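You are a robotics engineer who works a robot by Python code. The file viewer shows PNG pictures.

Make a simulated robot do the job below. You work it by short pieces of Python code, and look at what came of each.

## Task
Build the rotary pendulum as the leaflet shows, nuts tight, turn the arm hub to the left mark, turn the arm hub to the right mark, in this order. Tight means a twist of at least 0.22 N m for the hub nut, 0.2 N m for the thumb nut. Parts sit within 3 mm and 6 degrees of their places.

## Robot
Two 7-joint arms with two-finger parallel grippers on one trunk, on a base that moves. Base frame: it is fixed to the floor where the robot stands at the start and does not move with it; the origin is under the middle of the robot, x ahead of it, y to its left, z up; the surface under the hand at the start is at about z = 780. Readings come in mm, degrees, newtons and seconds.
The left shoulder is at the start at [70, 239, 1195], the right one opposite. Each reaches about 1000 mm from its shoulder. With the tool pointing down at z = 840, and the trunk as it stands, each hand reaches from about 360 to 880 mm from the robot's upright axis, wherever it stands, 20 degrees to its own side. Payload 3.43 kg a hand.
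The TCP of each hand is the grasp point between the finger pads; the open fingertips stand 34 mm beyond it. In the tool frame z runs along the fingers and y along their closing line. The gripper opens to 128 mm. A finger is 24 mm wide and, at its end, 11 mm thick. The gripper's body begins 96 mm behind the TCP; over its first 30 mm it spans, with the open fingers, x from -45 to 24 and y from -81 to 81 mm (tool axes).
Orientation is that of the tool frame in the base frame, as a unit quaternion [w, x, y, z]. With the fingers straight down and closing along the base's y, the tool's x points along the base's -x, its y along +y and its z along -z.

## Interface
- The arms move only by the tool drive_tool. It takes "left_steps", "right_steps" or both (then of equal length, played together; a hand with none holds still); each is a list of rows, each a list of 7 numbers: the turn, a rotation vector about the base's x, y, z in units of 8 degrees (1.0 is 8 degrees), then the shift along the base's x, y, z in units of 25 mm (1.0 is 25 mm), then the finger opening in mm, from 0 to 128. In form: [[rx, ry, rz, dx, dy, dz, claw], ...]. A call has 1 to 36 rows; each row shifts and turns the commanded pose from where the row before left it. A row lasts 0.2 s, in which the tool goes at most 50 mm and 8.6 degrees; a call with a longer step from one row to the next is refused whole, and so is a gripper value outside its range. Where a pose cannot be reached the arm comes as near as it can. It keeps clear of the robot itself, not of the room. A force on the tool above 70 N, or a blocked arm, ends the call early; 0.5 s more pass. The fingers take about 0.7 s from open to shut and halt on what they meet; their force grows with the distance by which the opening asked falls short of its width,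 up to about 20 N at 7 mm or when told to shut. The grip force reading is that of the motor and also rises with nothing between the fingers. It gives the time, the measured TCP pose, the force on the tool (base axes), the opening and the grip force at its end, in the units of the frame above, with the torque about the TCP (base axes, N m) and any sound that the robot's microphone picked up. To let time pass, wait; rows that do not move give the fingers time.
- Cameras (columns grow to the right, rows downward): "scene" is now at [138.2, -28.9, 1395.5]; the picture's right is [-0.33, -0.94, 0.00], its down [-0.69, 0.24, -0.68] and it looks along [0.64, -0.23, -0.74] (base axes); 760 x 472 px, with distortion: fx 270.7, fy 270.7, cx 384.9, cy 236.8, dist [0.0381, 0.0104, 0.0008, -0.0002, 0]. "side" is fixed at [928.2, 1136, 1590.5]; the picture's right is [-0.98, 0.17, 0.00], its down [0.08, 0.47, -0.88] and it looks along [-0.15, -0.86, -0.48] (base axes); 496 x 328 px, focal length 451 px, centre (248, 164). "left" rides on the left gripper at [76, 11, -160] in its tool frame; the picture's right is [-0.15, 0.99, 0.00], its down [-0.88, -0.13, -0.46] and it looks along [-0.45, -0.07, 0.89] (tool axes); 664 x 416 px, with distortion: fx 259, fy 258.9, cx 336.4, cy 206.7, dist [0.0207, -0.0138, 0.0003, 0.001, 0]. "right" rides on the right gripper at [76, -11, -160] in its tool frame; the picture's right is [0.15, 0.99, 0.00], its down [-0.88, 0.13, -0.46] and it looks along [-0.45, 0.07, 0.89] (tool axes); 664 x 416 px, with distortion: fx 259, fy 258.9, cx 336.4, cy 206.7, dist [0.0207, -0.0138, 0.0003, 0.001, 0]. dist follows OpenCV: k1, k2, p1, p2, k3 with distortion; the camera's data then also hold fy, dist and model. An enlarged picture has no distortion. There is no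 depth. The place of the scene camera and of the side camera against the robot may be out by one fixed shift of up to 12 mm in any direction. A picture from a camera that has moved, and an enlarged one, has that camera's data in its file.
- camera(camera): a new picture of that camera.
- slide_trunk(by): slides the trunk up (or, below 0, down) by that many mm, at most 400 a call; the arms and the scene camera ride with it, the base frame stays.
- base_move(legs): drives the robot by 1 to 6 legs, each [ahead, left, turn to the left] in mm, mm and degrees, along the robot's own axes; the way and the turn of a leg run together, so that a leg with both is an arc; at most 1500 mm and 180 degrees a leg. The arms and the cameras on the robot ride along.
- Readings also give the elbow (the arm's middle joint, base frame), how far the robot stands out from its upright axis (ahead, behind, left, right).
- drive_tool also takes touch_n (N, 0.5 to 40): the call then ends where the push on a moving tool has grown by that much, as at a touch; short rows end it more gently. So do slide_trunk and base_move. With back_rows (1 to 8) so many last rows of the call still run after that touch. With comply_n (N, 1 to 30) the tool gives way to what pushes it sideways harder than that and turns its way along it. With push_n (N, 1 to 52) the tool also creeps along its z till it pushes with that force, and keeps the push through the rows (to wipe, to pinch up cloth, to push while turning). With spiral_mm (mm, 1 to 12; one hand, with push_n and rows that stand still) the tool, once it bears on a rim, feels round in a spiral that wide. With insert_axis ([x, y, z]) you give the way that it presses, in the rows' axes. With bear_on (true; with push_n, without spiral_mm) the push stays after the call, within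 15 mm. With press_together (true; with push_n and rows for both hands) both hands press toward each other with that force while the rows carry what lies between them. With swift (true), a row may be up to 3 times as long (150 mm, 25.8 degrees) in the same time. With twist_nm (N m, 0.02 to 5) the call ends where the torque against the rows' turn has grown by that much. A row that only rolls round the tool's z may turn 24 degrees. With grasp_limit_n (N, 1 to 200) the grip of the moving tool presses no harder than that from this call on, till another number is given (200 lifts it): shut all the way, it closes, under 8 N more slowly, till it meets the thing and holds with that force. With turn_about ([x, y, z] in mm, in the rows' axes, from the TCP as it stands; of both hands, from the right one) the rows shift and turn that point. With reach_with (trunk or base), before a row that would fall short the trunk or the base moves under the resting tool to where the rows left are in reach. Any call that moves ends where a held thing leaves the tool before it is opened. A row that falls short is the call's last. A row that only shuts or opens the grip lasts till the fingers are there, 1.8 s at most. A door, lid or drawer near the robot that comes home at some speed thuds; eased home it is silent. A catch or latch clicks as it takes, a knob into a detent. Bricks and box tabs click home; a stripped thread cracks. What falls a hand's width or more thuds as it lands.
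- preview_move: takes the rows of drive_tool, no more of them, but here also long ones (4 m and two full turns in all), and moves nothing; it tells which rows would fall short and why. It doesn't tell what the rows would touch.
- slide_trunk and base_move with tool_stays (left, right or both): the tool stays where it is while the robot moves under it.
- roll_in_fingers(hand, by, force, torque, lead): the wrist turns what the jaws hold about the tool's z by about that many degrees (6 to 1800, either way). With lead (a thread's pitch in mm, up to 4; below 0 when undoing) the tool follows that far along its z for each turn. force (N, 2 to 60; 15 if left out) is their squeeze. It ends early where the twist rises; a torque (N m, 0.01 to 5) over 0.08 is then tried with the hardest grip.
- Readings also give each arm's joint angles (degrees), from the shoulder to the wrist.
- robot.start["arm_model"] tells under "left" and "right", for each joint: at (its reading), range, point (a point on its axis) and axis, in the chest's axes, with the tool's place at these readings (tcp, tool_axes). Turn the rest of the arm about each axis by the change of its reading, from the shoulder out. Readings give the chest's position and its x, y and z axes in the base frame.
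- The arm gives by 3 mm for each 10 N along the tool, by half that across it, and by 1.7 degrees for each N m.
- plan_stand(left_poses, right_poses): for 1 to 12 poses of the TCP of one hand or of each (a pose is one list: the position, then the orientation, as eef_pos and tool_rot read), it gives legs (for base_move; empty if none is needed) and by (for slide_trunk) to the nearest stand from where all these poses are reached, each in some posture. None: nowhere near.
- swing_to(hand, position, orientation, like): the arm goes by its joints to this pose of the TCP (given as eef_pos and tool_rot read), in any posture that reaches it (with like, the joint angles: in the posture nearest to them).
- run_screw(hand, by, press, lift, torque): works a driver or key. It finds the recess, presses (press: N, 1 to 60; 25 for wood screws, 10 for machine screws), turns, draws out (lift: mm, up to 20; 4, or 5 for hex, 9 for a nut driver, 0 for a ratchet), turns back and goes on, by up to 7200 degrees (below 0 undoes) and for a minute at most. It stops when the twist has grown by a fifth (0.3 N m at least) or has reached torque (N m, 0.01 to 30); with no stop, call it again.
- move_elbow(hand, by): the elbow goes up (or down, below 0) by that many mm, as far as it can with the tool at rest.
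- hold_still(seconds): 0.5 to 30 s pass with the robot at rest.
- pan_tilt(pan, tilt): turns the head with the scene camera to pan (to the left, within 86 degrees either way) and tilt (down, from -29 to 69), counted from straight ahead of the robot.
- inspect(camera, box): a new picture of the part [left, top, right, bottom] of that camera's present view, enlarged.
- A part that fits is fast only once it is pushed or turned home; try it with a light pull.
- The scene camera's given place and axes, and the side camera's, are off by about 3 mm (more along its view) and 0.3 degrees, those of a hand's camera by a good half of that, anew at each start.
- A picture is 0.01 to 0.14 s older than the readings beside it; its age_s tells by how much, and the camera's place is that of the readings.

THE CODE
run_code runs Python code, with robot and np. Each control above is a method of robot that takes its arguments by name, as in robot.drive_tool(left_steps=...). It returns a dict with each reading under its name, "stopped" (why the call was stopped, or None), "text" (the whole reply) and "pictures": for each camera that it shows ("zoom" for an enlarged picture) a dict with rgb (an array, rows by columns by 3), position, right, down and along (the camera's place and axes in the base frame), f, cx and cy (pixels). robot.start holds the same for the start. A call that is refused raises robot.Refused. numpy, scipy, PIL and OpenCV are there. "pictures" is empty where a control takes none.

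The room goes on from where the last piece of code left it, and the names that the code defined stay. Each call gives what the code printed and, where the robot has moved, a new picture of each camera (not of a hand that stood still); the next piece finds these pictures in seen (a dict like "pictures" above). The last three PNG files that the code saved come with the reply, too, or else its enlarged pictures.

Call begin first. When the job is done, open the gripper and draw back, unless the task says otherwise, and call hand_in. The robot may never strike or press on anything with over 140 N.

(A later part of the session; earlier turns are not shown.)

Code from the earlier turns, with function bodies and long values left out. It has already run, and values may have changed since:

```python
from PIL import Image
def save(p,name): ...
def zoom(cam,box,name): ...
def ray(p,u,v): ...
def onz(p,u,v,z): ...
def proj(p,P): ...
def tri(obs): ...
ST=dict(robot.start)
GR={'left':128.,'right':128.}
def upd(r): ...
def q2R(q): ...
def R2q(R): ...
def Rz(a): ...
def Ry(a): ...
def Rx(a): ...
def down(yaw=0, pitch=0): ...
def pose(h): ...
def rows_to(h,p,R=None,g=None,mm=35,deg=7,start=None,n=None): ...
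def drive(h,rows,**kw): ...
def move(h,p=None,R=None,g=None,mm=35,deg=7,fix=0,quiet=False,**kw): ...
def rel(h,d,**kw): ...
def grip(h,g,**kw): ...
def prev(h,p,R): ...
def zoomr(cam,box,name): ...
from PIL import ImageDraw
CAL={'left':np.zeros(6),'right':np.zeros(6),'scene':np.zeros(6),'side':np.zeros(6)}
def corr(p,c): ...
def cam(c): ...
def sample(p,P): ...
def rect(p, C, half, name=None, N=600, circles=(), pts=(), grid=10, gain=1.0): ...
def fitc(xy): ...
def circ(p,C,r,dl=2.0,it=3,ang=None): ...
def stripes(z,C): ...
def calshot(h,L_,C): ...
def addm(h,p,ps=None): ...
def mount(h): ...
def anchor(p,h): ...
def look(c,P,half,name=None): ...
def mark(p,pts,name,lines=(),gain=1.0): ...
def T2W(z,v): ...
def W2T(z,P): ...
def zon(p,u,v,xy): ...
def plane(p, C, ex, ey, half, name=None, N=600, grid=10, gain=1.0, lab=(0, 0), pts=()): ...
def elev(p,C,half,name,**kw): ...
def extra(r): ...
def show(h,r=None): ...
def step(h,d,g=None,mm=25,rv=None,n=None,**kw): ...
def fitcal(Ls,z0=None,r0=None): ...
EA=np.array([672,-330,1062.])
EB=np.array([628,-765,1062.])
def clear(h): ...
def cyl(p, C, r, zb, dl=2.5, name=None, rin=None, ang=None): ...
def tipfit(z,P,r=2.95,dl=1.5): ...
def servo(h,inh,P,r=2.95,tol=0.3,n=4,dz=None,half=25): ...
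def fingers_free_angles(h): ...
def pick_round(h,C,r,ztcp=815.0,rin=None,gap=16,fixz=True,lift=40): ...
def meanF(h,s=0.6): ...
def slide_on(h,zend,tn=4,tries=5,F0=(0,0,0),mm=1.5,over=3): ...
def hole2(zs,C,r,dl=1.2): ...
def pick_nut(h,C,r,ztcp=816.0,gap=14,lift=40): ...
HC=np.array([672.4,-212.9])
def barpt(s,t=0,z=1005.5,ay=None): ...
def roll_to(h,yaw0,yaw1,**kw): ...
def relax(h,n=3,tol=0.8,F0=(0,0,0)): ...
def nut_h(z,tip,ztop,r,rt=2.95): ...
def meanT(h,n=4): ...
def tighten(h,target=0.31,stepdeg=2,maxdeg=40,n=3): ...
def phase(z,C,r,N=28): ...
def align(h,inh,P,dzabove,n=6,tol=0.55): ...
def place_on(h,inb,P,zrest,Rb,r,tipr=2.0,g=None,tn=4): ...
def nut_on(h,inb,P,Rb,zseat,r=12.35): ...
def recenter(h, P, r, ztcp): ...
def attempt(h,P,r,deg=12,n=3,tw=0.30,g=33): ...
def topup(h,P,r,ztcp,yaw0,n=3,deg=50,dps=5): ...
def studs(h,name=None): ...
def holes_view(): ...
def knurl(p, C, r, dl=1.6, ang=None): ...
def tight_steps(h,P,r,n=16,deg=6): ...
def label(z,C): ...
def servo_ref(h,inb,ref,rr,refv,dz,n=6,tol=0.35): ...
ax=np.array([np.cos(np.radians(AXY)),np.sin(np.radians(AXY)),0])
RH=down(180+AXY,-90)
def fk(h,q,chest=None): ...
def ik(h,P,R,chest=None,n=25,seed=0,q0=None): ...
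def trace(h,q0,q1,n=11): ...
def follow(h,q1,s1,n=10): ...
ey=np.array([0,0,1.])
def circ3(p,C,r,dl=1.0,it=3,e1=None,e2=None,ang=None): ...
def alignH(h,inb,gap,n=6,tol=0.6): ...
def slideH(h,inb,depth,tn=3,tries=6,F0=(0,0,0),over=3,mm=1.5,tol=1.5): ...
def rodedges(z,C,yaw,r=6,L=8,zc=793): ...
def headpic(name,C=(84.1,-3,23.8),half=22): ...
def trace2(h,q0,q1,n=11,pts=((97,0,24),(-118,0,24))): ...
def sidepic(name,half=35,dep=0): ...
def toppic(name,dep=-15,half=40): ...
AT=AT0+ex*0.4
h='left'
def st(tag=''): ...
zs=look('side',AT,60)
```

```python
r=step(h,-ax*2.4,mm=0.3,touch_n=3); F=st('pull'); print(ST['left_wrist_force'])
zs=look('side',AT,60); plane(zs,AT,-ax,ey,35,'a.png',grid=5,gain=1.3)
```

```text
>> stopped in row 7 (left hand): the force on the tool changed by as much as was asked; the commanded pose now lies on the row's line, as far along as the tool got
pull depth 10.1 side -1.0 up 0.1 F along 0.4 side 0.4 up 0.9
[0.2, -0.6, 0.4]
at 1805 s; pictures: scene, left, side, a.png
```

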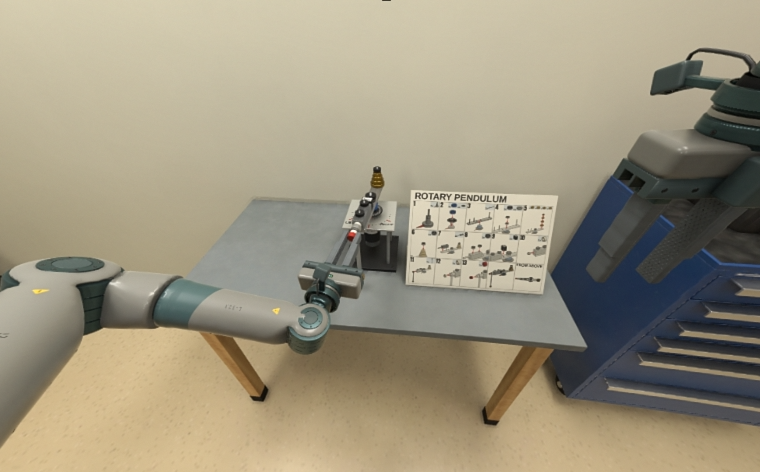

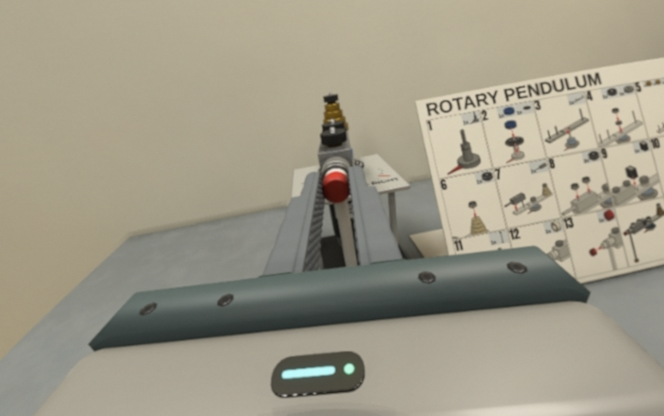

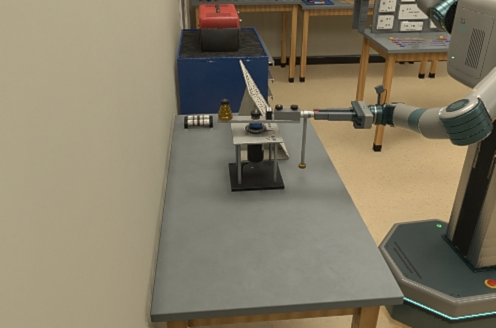

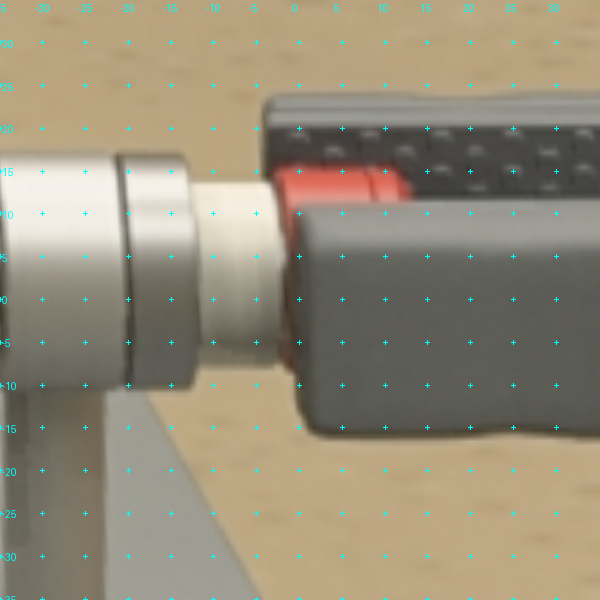

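```python
grip(h,26); grip(h,40)
step(h,-ax*60,mm=6); show(h)
zs=look('side',AT+ax*25,70); plane(zs,AT+ax*25,-ax,ey,45,'a.png',grid=5,gain=1.3)
zs=look('side',[640,-205,960],210); save(zs,'b.png')
z=look(h,AT+ax*60,70,'c.png')
```

```text
left p [ 454.3 -170.  1021. ] z [0.98, -0.2, -0.005] yaw 168.5 F [-0.5, 0.1, 0.3] T [0.0, 0.0, 0.0] w 26.4 gf 0.0
left p [ 454.4 -169.8 1021. ] z [0.981, -0.196, -0.005] yaw 168.7 F [0.5, 0.0, -0.1] T [-0.05, 0.01, -0.03] w 40.2 gf 0.1
left p [ 393.4 -157.5 1022.1] z [0.98, -0.198, -0.005] yaw 168.6 F [-1.0, 0.3, 0.5] T [-0.02, 0.02, -0.01] w 40.2 gf 0.1
at 1809 s; pictures: scene, left, side, a.png, b.png, c.png
```

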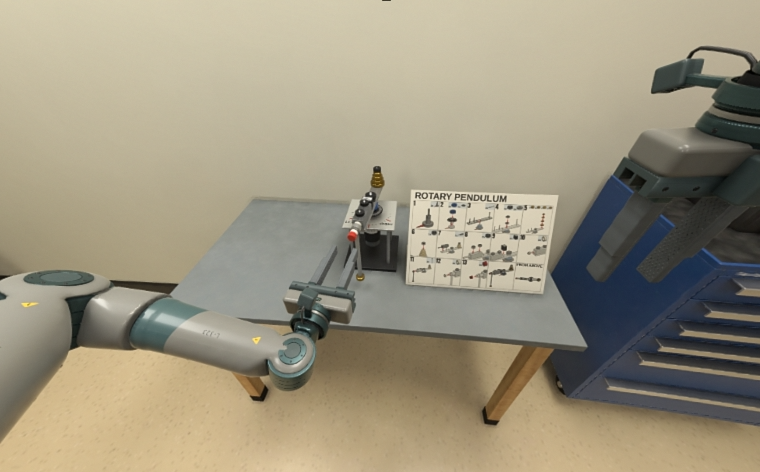

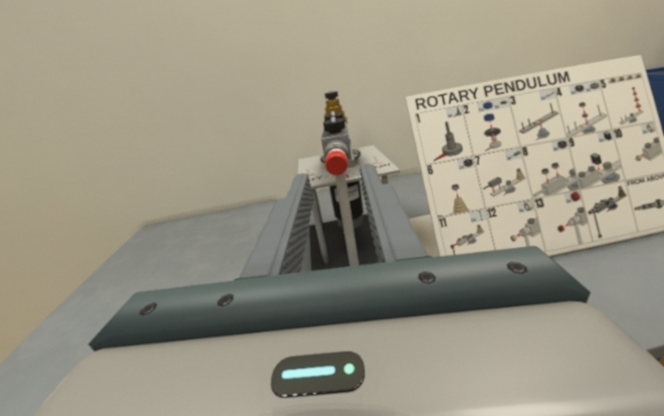

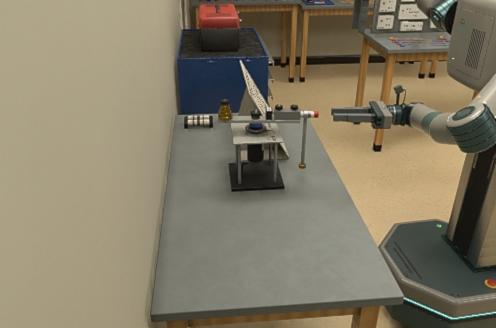

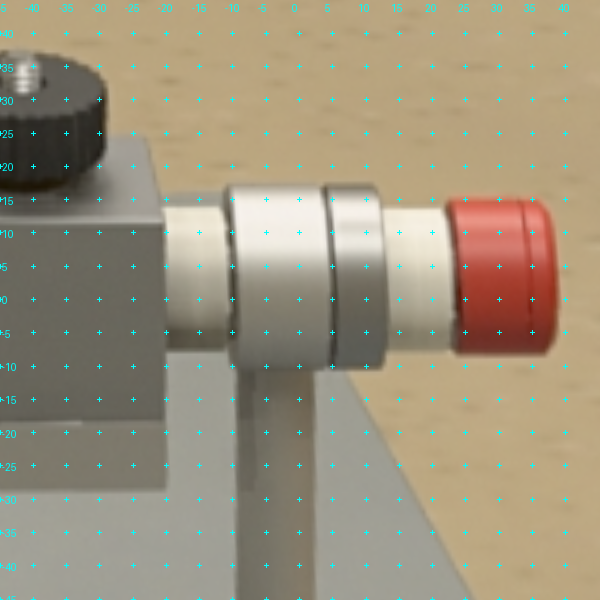

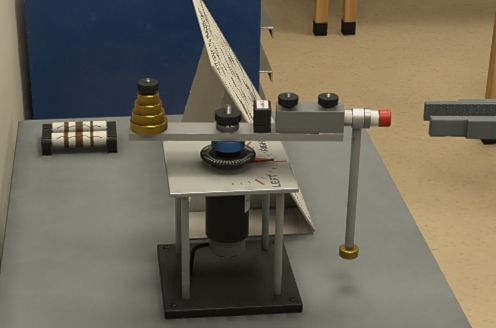

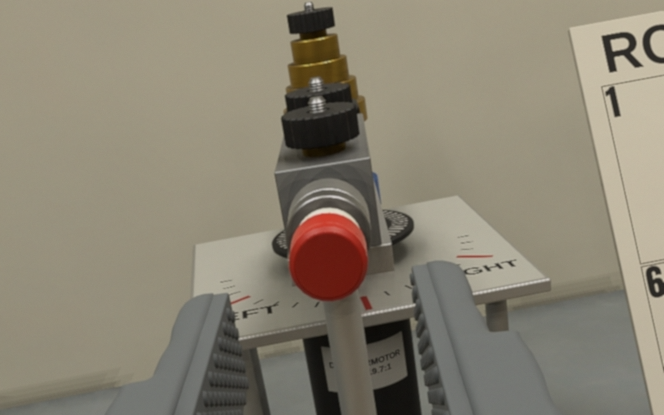

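```python
zl=look('left',[590,-340,920],200,'a.png')
zc=look('scene',[590,-340,920],170,'b.png')
zs=look('side',[590,-340,920],190,'c.png')
print(EA,EB)
for z in (zl,zc,zs): print(z['position'],z['f'],z['rgb'].shape)
```

```text
[ 672. -330. 1062.] [ 628. -765. 1062.]
[ 235.98 -138.08 1098.59] 430.2 (415, 664, 3)
[ -59.  -262.  1474.3] 1186.7 (473, 760, 3)
[ 928.2 1136.  1590.5] 1421.1 (328, 496, 3)
at 1809 s; pictures: a.png, b.png, c.png
```

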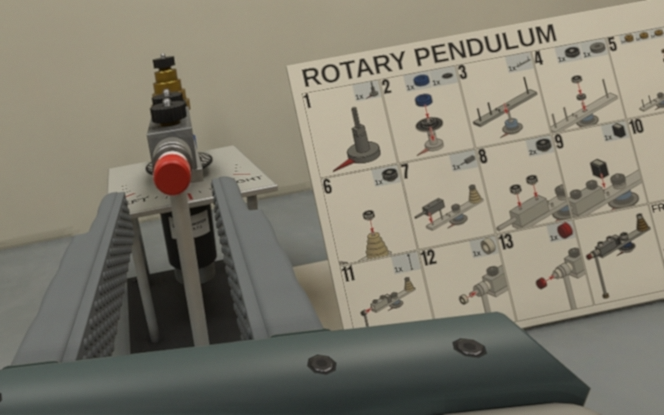

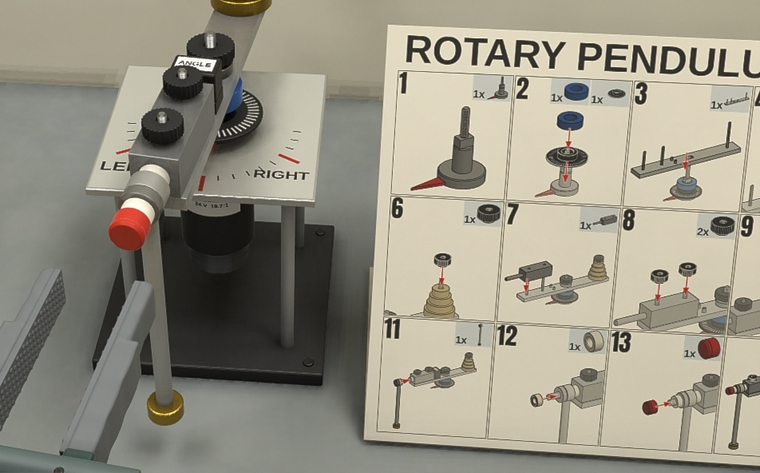

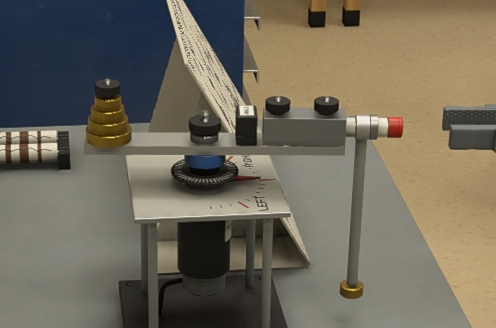

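```python
print(tri([(zl,287,66),(zc,387,25)]))
print(onz(zc,364,439,783), onz(zs,310,266,782))
print('bob',tri([(zc,165.5,403),(zs,352,286)]))
move('left',[390,-20,1020],RH,mm=20)
move('left',[430,60,1150],down(185),mm=25,deg=6); print(ST['left_joint angles'])
```

```text
(array([ 679.26, -341.94, 1042.93]), [2.52, 2.52])
[ 516.95 -330.36  783.  ] [ 511.   -330.26  782.  ]
bob (array([ 505.01, -184.85,  834.35]), [2.1, 2.1])
left p [ 390.   -18.9 1017.9] z [0.982, -0.187, 0.003] yaw 169.2 F [0.4, -0.3, 0.0] T [-0.02, 0.02, 0.02] w 40.2 gf 0.0
left p [ 430.4   59.3 1150.7] z [0.002, 0.0, -1.0] yaw -175.2 F [-0.3, 0.0, 0.6] T [-0.01, 0.0, 0.02] w 40.2 gf 0.0
[116.8, 45.7, -112.4, 92.0, 108.2, -86.7, -133.0]
at 1815 s; pictures: scene, left, side
```

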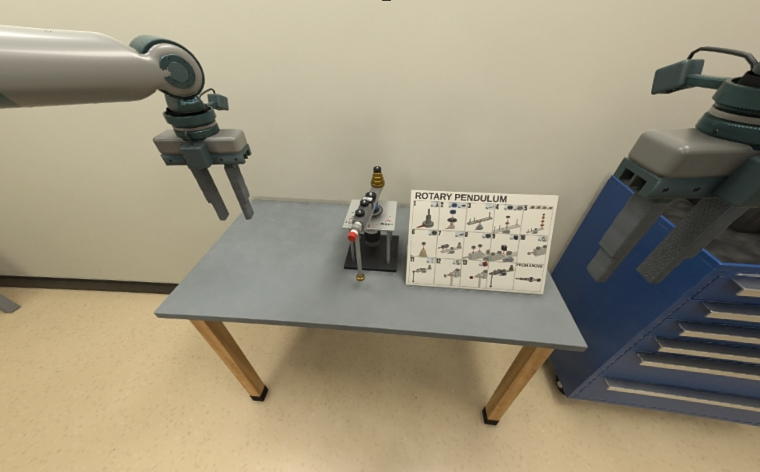

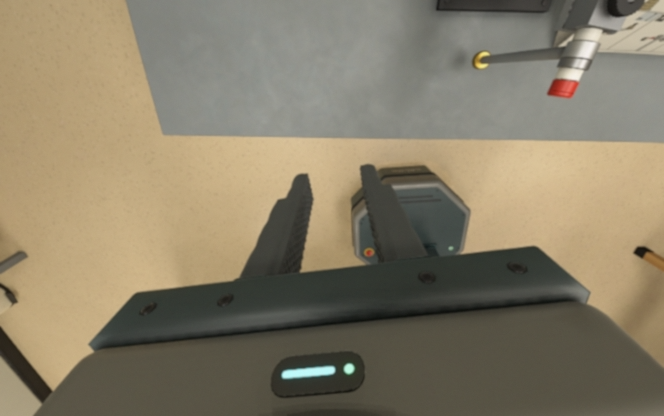

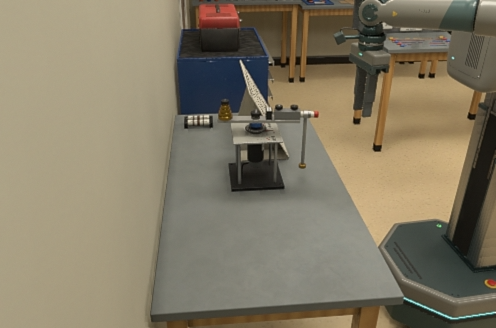

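```python
r=upd(robot.base_move(legs=[[190,-60,0]])); extra(r); print(ST['robot x, y, heading']); show(h); show('right')
move(h,[600,-300,1150],down(180),mm=25); print(ST['left_joint angles'])
z1=cam('left'); print(z1['position'])
za=look(h,[590,-335,900],190,'a.png')
zb=look(h,[650,-250,955.3],75); rect(zb,[650,-250,955.3],70,'b.png',grid=10)
```

```text
[-17.9, -318.0, 0.2]
left p [ 618.4    0.9 1151.1] z [0.004, 0.0, -1.0] yaw -175.1 F [0.0, -0.7, -0.8] T [0.01, 0.02, 0.01] w 40.2 gf 0.1
right p [ 387.8 -623.4 1229.4] z [-0.002, 0.002, -1.0] yaw -179.9 F [0.6, 0.1, 0.2] T [0.02, 0.01, -0.04] w 50.5 gf 0.0
left p [ 600.1 -299.6 1147.6] z [-0.004, -0.002, -1.0] yaw -179.9 F [0.4, 0.9, 0.0] T [-0.01, -0.02, 0.02] w 40.2 gf 0.1
[113.2, 15.3, -106.1, 87.9, 113.0, -81.7, -112.2]
[ 678.58 -311.57 1307.68]
at 1821 s; pictures: scene, right, left, side, a.png, b.png
```

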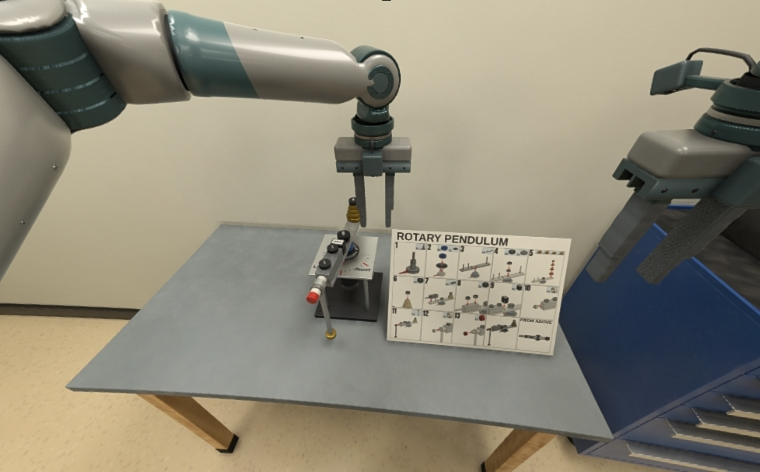

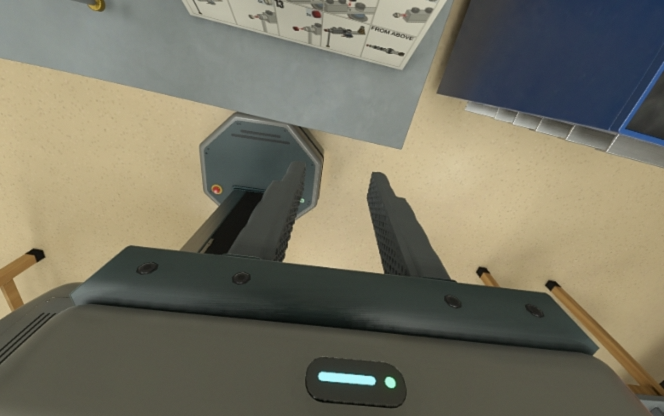

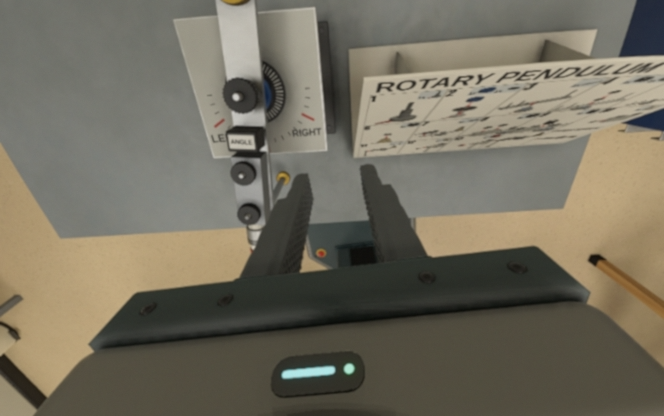

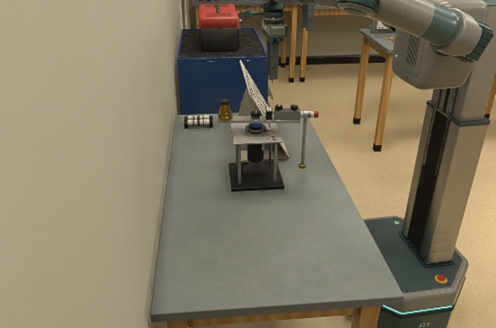

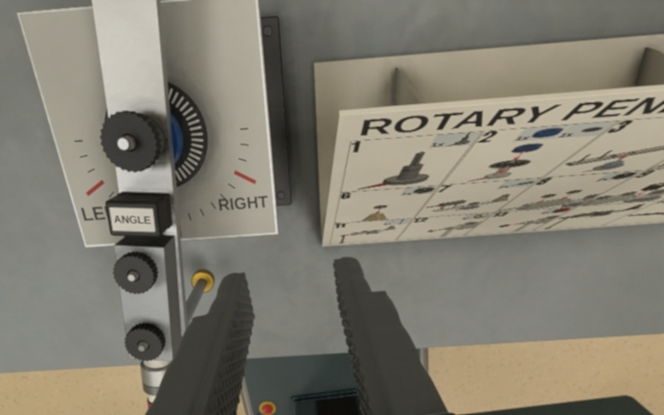

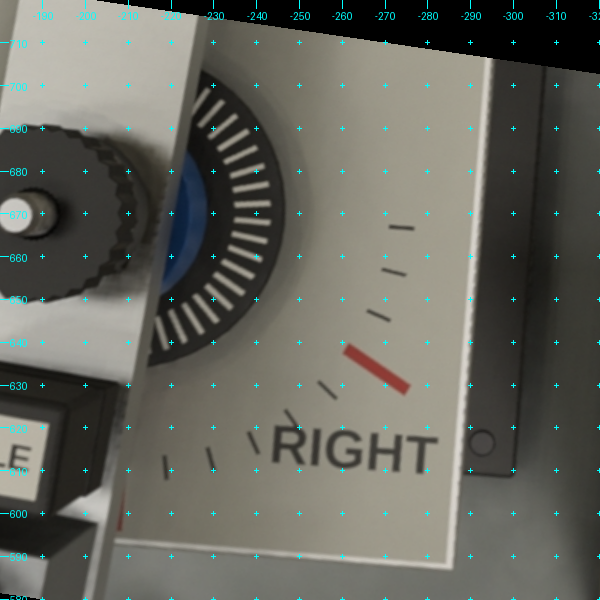

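```python
TL,res=tri([(za,339,110),(zl,287,66)]); print('top left',TL,res)
BL=onz(za,322,246,783); print('bottom left',BL,'foot back',onz(za,314,62,783), onz(z1,563,140,783),onz(z1,597,29,783))
bob=tri([(za,202,281),(zs,352,287),(zc,165.5,403)]); print(bob)
def pend_clear(a,dy=0):
    P=np.r_[HC-163.5*np.array([np.cos(np.radians(a)),np.sin(np.radians(a))])]
    E=BL+np.linspace(0,1,400)[:,None]*(TL-BL)+[0,dy,0]
    d=np.linalg.norm(E[:,:2]-P,axis=1); i=d.argmin()
    return P,E[i],d[i]
for a in (35,40,43,45,47,50,54): print(a,*pend_clear(a))
zz=look(h,(BL+TL)/2,150); mark(zz,[BL,TL],'a.png')
zz=look('side',[600,-335,830],130); mark(zz,[BL,TL],'b.png')
```

```text
top left [ 671.09 -335.53 1045.41] [0.34, 0.34]
bottom left [ 519.68 -324.13  783.  ] foot back [ 711.95 -338.25  783.  ] [ 494.58 -742.29  783.  ] [ 681.25 -755.29  783.  ]
(array([ 508.88, -183.07,  831.99]), [4.69, 5.0, 2.53])
35 [ 538.47 -306.68] [ 537.14 -325.45  813.25] 18.813850787098474
40 [ 547.15 -318.  ] [ 546.62 -326.16  829.7 ] 8.181964614958758
43 [ 552.82 -324.41] [ 552.7  -326.62  840.22] 2.2148153704045908
45 [ 556.79 -328.51] [ 556.87 -326.93  847.45] 1.5819498251013016
47 [ 560.89 -332.48] [ 561.42 -327.27  855.34] 5.22833096111041
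50 [ 567.3  -338.15] [ 568.25 -327.79  867.18] 10.40247886681408
54 [ 576.3  -345.17] [ 577.74 -328.5   883.62] 16.733162283149163
at 1821 s; pictures: a.png, b.png
```

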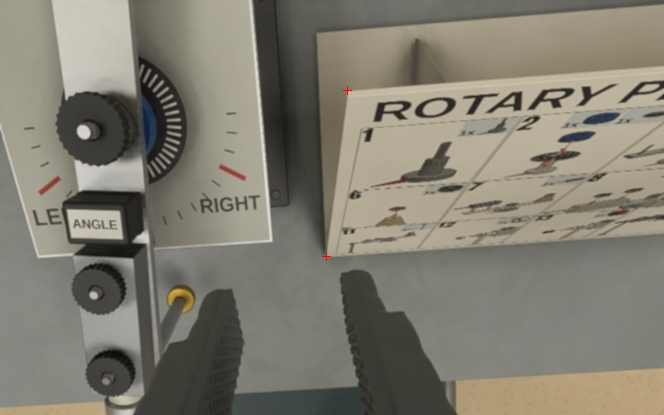

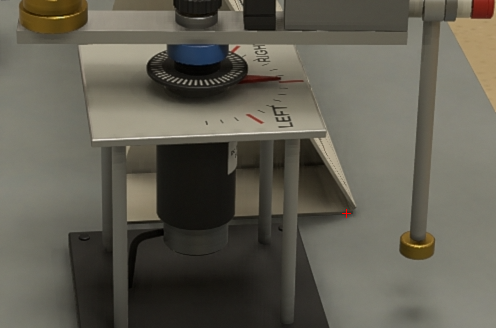

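```python
P0=robot.start['pictures']; print(list(P0))
s0=np.asarray(P0['side']['rgb']); s1=np.asarray(cam('side')['rgb'])
cr=lambda a:np.asarray(Image.fromarray(a[50:200,210:320].astype(np.uint8)).resize((440,600),Image.BICUBIC))
Image.fromarray(np.hstack([cr(s0),cr(s1)])).save('a.png')
c0=corr(P0['scene'],CAL['scene']); BR=np.array([494.6,-742.3,783]); TR=TL+BR-BL
mark(c0,[BL,TL,BR,TR],'b.png')
print('table right edge',onz(z1,563,208,780),onz(z1,634,0,780))
im=Image.open('b.png'); u,v=proj(c0,(BL+TR)/2); im.crop((int(u-150),int(v-100),int(u+150),int(v+100))).resize((900,600),Image.BICUBIC).save('b.png')
```

```text
['scene', 'right', 'left', 'side']
table right edge [ 332.34 -782.71  780.  ] [ 717.08 -810.4   780.  ]
at 1821 s; pictures: a.png, b.png
```

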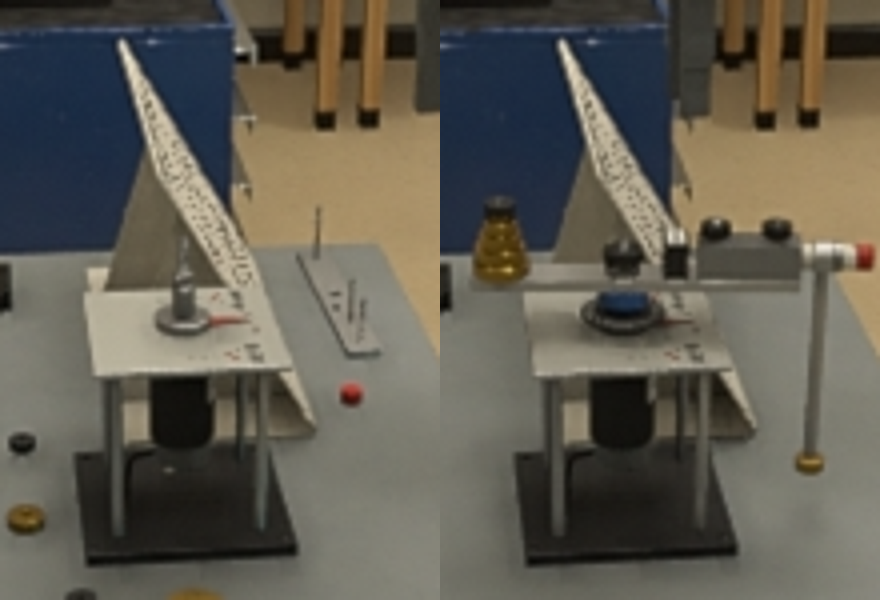

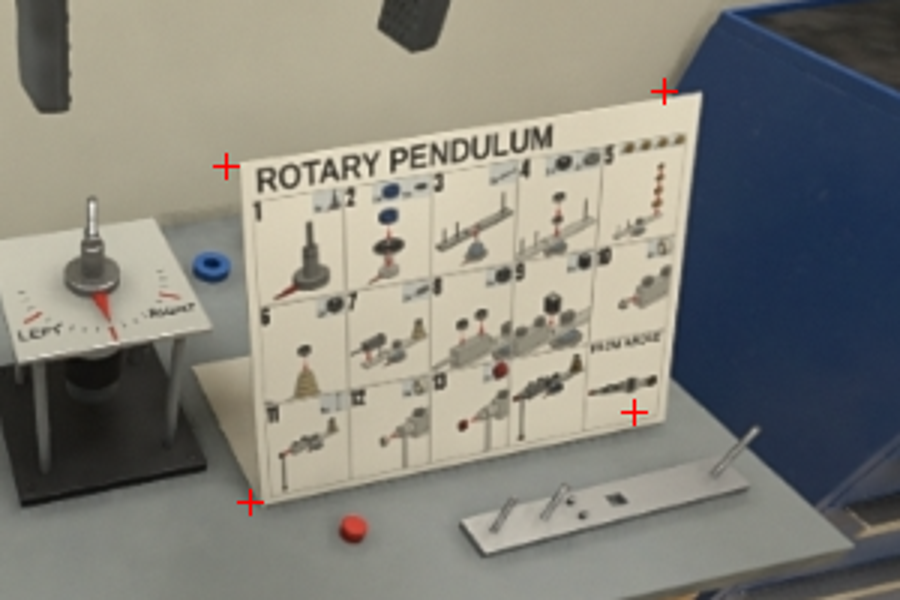

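```python
zr=look('right',[480,-780,780],110); rect(zr,[480,-780,780],110,'a.png',grid=20)
zr=look('left',[640,-770,780],130); rect(zr,[640,-770,780],130,'b.png',grid=20)
```

```text
at 1821 s; pictures: a.png, b.png
```

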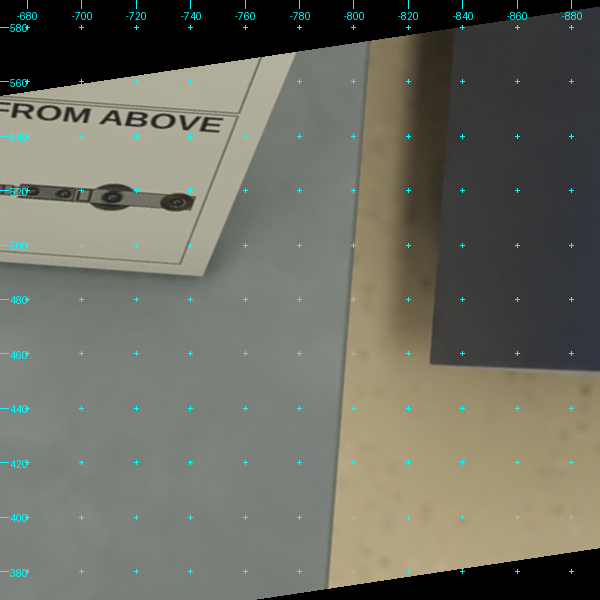

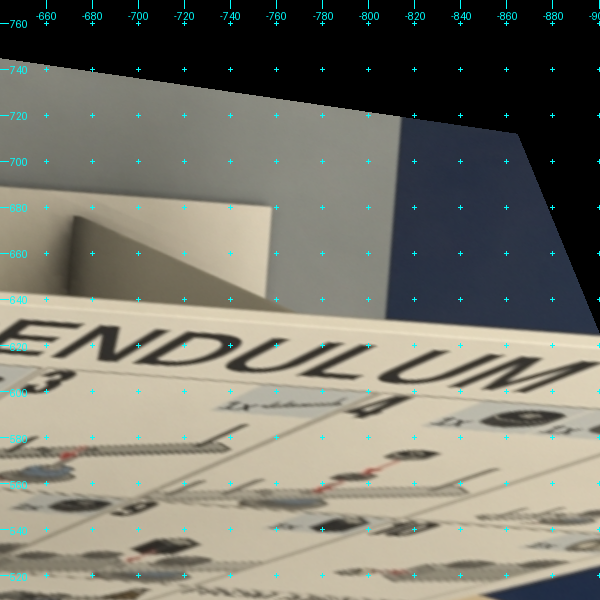

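```python
move(h,[575,-196,1150],down(180),g=46,mm=25)
print(ST['left_joint angles'],ST['left joints allow a turn about the tool\'s z of'])
roll_to(h,180,350); 
move(h,barpt(99,0,1110),down(350),mm=15); print(ST['left_joint angles'],ST['left joints allow a turn about the tool\'s z of'])
zb=look(h,barpt(60,0,1005.5),120); rect(zb,barpt(60,0,1005.5),110,'a.png',grid=20,pts=[barpt(s,t)[:2] for s in (145,99,0,-60) for t in (-18,18)])
save(zb,'b.png')
```

```text
left p [ 574.1 -196.6 1151.5] z [0.006, -0.004, -1.0] yaw 180.0 F [0.3, -0.3, 0.6] T [-0.01, -0.01, 0.02] w 46.1 gf 0.0
[115.9, 29.2, -107.7, 100.7, 110.9, -81.5, -113.6] [60.0, -300.0]
left p [ 574.7 -196.3 1109.5] z [-0.0, -0.004, -1.0] yaw -9.8 F [0.0, 0.1, 0.4] T [0.0, 0.01, -0.02] w 46.1 gf 0.0
[123.6, 24.0, -126.1, 101.8, 118.1, -65.8, 52.0] [230.0, -130.0]
at 1826 s; pictures: scene, left, side, a.png, b.png
```

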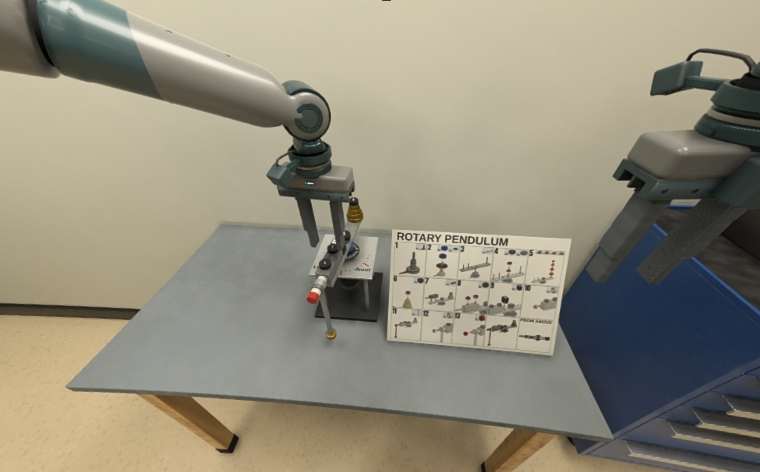

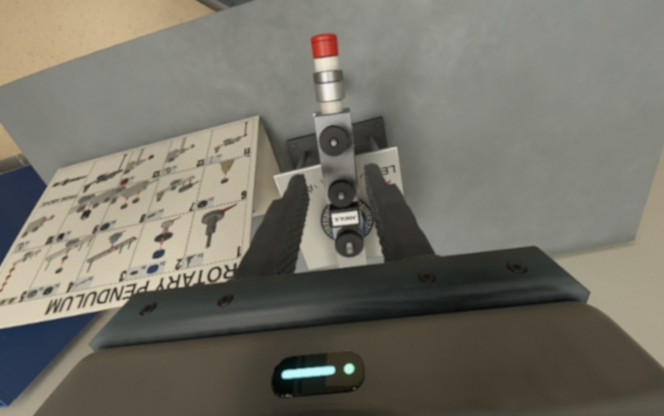

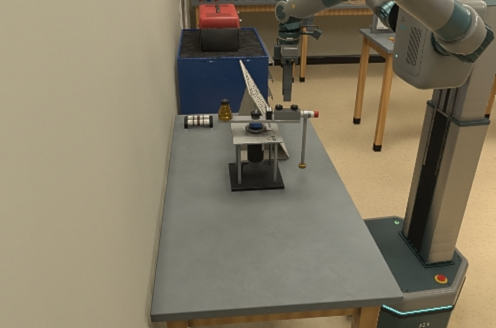

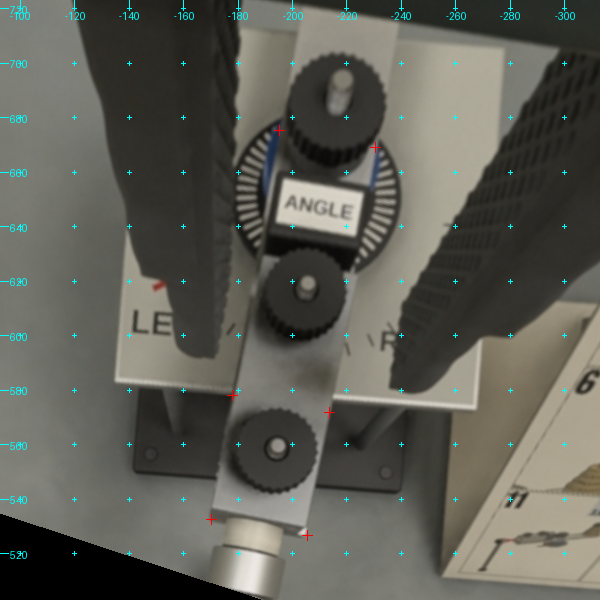

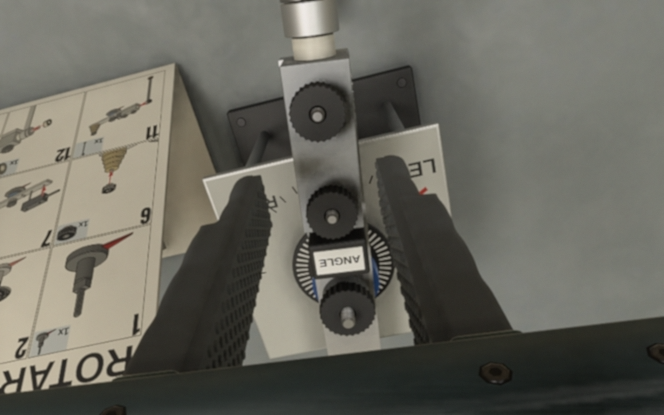

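```python
AY=-10.3
move(h,barpt(99,0,1060),down(360+AY),mm=10,fix=1)
move(h,barpt(99,0,1033),down(360+AY),mm=4,touch_n=3)
grip(h,39); F0=meanF(h); print(F0)
def hand_ay():
    p,R=pose(h); d=HC-p[:2]; y=R.apply([0,1,0]); return np.degrees(np.arctan2(d[1],d[0])),np.linalg.norm(d),np.degrees(np.arctan2(-y[0],y[1])),p[2]
def arc(by,per=1.2,tn=9):
    n=max(1,int(np.ceil(abs(by)/per))); 
    while n>0:
        k=min(n,36); p,R=pose(h)
        d=by*k/n
        r=drive(h,[[0,0,d/k/8,0,0,0,GR[h]]]*k,turn_about=[float(HC[0]-p[0]),float(HC[1]-p[1]),0.0],touch_n=tn)
        by-=d; n-=k
        if r['stopped']: break
    print('hand at',np.round(hand_ay(),1),'F',ST[h+'_wrist_force'],'T',ST[h+'_torque'])
    return r
print(hand_ay())
arc(-20)
z=look(h,np.r_[pose(h)[0][:2],1005],90,'a.png')
```

```text
left p [ 574.9 -195.5 1059.4] z [0.002, -0.004, -1.0] yaw -10.1 F [-0.8, 0.6, -0.3] T [0.01, 0.01, -0.01] w 46.1 gf 0.0
left p [ 575.  -197.1 1032.5] z [0.002, -0.004, -1.0] yaw -10.1 F [-0.1, 0.7, -0.4] T [0.02, -0.03, 0.0] w 46.1 gf 0.1
left p [ 575.2 -196.8 1032.6] z [-0.0, -0.002, -1.0] yaw -10.1 F [0.7, 0.8, -0.6] T [0.01, -0.01, 0.04] w 39.1 gf 0.3
[-0.1   0.09  0.07]
(np.float64(-9.290177169137737), np.float64(98.4918778377181), np.float64(-10.098342983719299), np.float64(1032.6))
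hand at [ -28.6  100.2  -30.4 1032.8] F [-3.1, -3.0, -1.5] T [-0.1, 0.1, 0.02]
at 1836 s; pictures: scene, left, side, a.png
```

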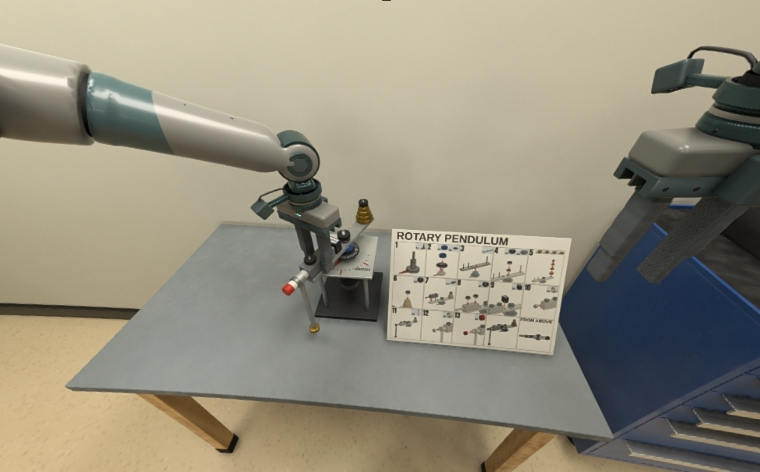

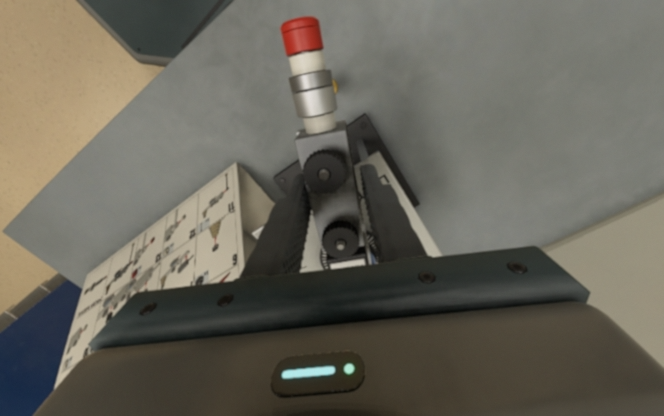

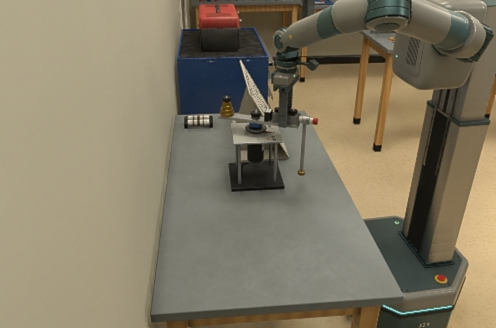

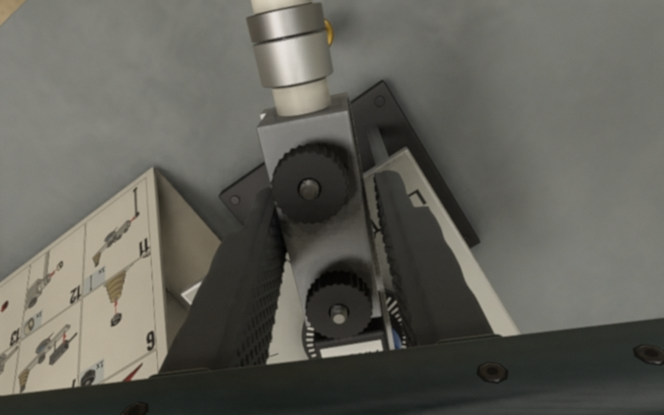

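```python
def capang():
    p,R=pose(h); a=np.radians(hand_ay()[0]); C=np.r_[HC-196*np.array([np.cos(a),np.sin(a)]),1019.8]
    z=look(h,C,35); im,t=rect(z,C,28,N=200)
    m=(im[...,0]>1.6*im[...,1])&(im[...,0]>1.6*im[...,2])&(im[...,0]>60)
    X,Y=np.meshgrid(t,t,indexing='ij'); c=C[:2]+[X[m].mean(),Y[m].mean()]; d=HC-c
    return round(float(np.degrees(np.arctan2(d[1],d[0]))),2),round(float(np.linalg.norm(d)),1)
print(capang())
step(h,[0,0,0],rv=[0,0,2.5])
arc(-33); print(capang())
zc=look('scene',[650,-165,958],60,'a.png')
zs=look('side',[650,-165,958],60,'b.png')
```

```text
(-27.9, 197.7)
hand at [ -61.7   98.5  -60.9 1031.1] F [-3.6, -2.0, 1.4] T [-0.08, 0.15, -0.01]
(-61.21, 196.9)
at 1843 s; pictures: scene, left, side, a.png, b.png
```

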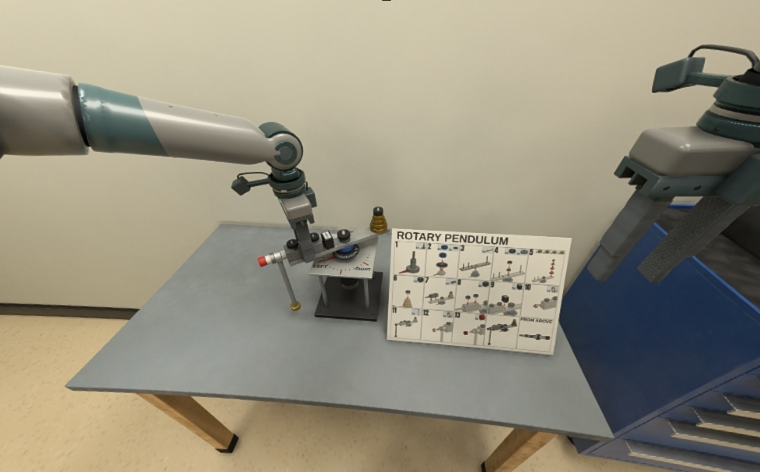

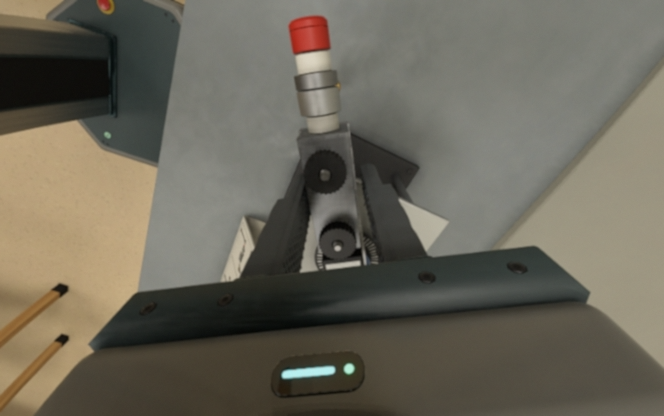

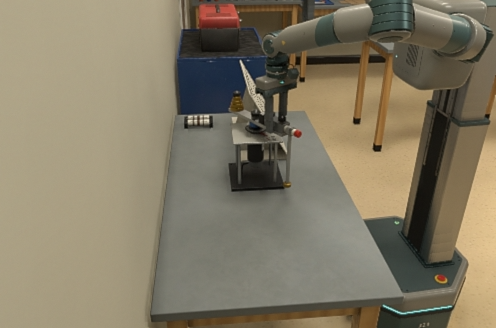

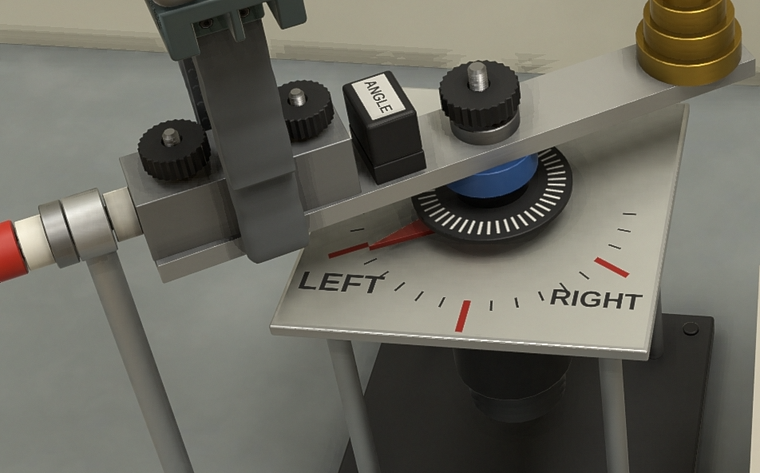

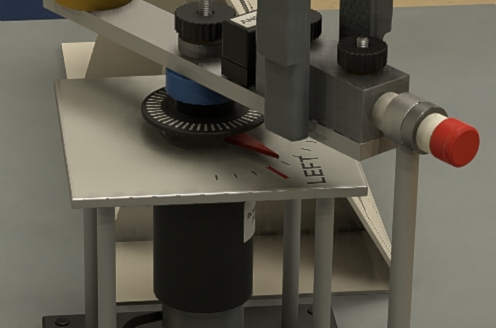

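```python
a1=tri([(zc,369,249),(zs,279,157)]); a2=tri([(zc,368,244),(zs,268,168)]); print(a1,a2)
arc(-4.0,per=0.6); print(capang())
upd(robot.hold_still(seconds=2))
zc=look('scene',[650,-165,958],35,'a.png')
zs=look('side',[650,-165,958],45,'b.png')
```

```text
(array([ 633.93, -163.76,  963.23]), [1.51, 1.51]) (array([ 640.91, -161.26,  958.69]), [2.01, 2.01])
hand at [ -65.7   99.1  -64.9 1032.6] F [-3.7, -1.5, -1.4] T [-0.07, 0.09, 0.05]
(-65.03, 196.6)
at 1847 s; pictures: scene, left, side, a.png, b.png
```

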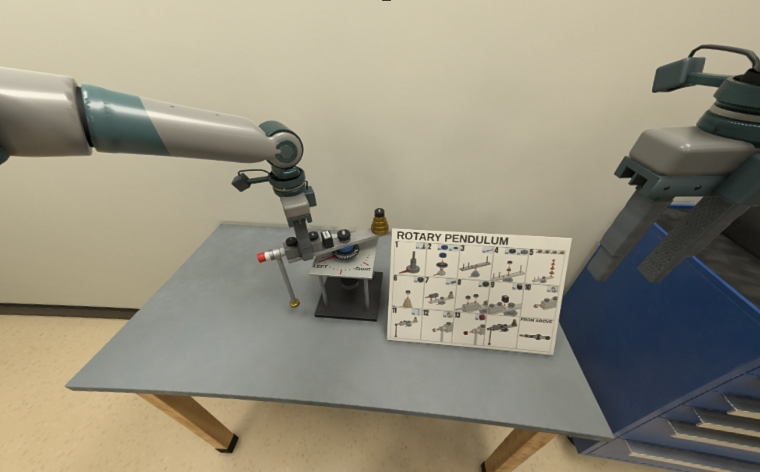

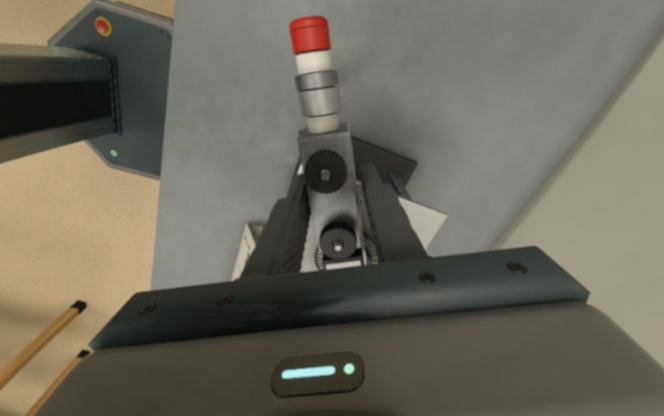

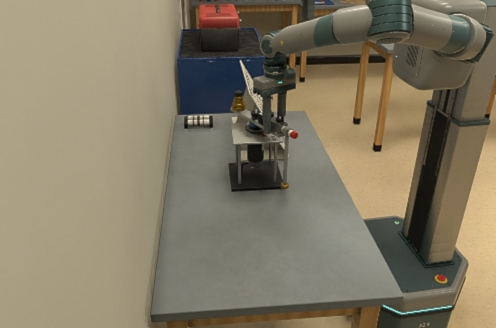

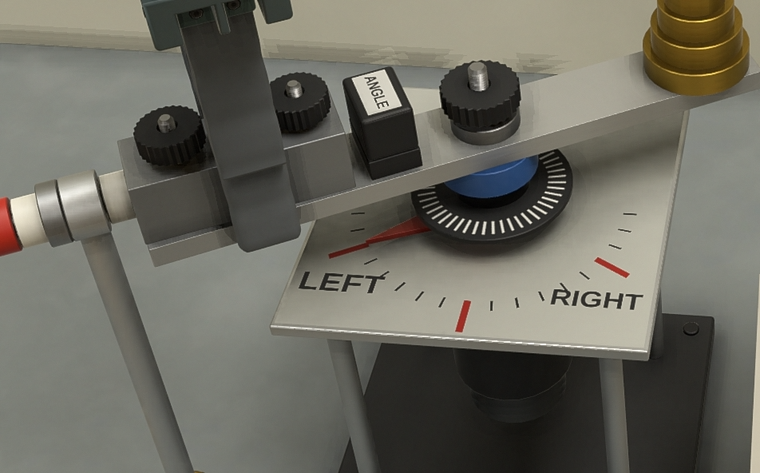

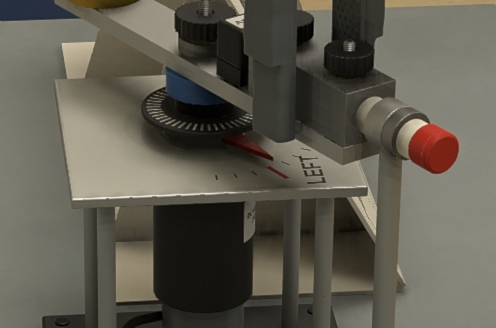

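```python
def big(z,box,name,k=5):
    im=Image.fromarray(np.asarray(z['rgb']).astype(np.uint8)).crop(box); im=im.resize((im.width*k,im.height*k),Image.BICUBIC); D=ImageDraw.Draw(im)
    for u in range(box[0],box[2],10): D.text(((u-box[0]+.5)*k,0),str(u),fill='blue'); D.line([(u-box[0]+.5)*k,10,(u-box[0]+.5)*k,18],fill='blue')
    for v in range(box[1],box[3],10): D.text((0,(v-box[1]+.5)*k-5),str(v),fill='blue'); D.line([22,(v-box[1]+.5)*k,30,(v-box[1]+.5)*k],fill='blue')
    im.save(name)
big(zc,(320,200,450,280),'a.png',6); big(zs,(200,120,310,200),'b.png',7)
```

```text
at 1847 s; pictures: a.png, b.png
```

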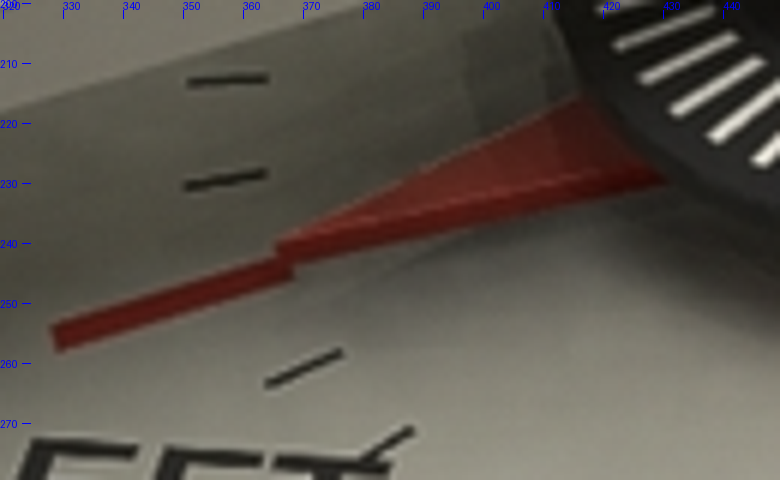

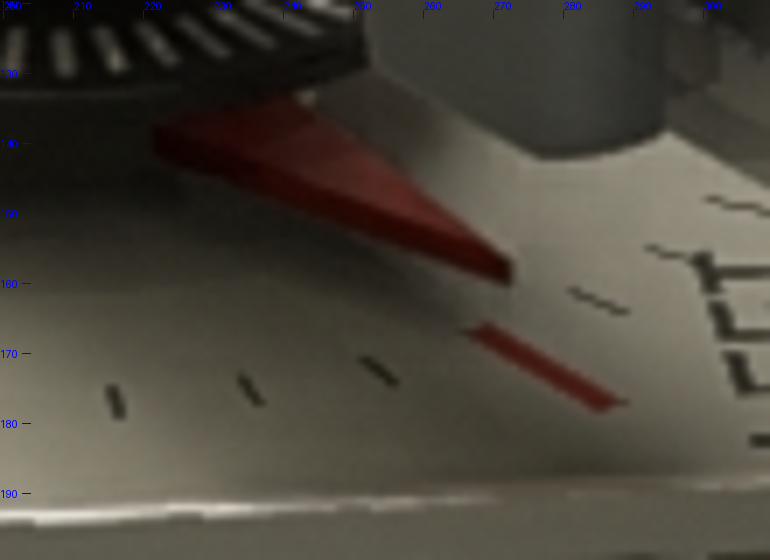

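```python
tip=tri([(zc,365.5,241.7),(zs,272.5,158.5)]); mi=tri([(zc,368,244),(zs,267.5,166.3)]); mo=tri([(zc,328.5,256),(zs,287,177.7)])
print(tip,mi,mo)
u=np.array([-np.cos(np.radians(-64.6)),-np.sin(np.radians(-64.6)),0]); t=np.array([u[1],-u[0],0])
d=tip[0]-mi[0]; print('radial',d@u,'tangential (cw +)',d@t,'up',d[2],'deg',np.degrees((d@t)/60)); print('mark dir',np.degrees(np.arctan2(*(mi[0]-mo[0])[1::-1])))
```

```text
(array([ 638.02, -161.52,  963.68]), [1.47, 1.47]) (array([ 640.81, -161.47,  959.3 ]), [1.57, 1.57]) (array([ 633.42, -145.31,  959.37]), [1.49, 1.49])
radial 1.1557919550663904 tangential (cw +) -2.5450502927781544 up 4.37644460348406 deg -2.4303440070787126
mark dir -65.4126580809629
at 1847 s; pictures: none, as the robot has not moved
```

```python
arc(-2.5,per=0.5); print(capang())
upd(robot.hold_still(seconds=2))
zc=look('scene',[650,-165,958],35); zs=look('side',[650,-165,958],45)
big(zc,(320,200,450,280),'a.png',6); big(zs,(200,120,310,200),'b.png',7)
```

```text
hand at [ -68.    99.   -67.3 1032.3] F [-3.8, -2.0, 0.5] T [-0.08, 0.06, 0.06]
(-67.44, 196.8)
at 1850 s; pictures: scene, left, side, a.png, b.png
```

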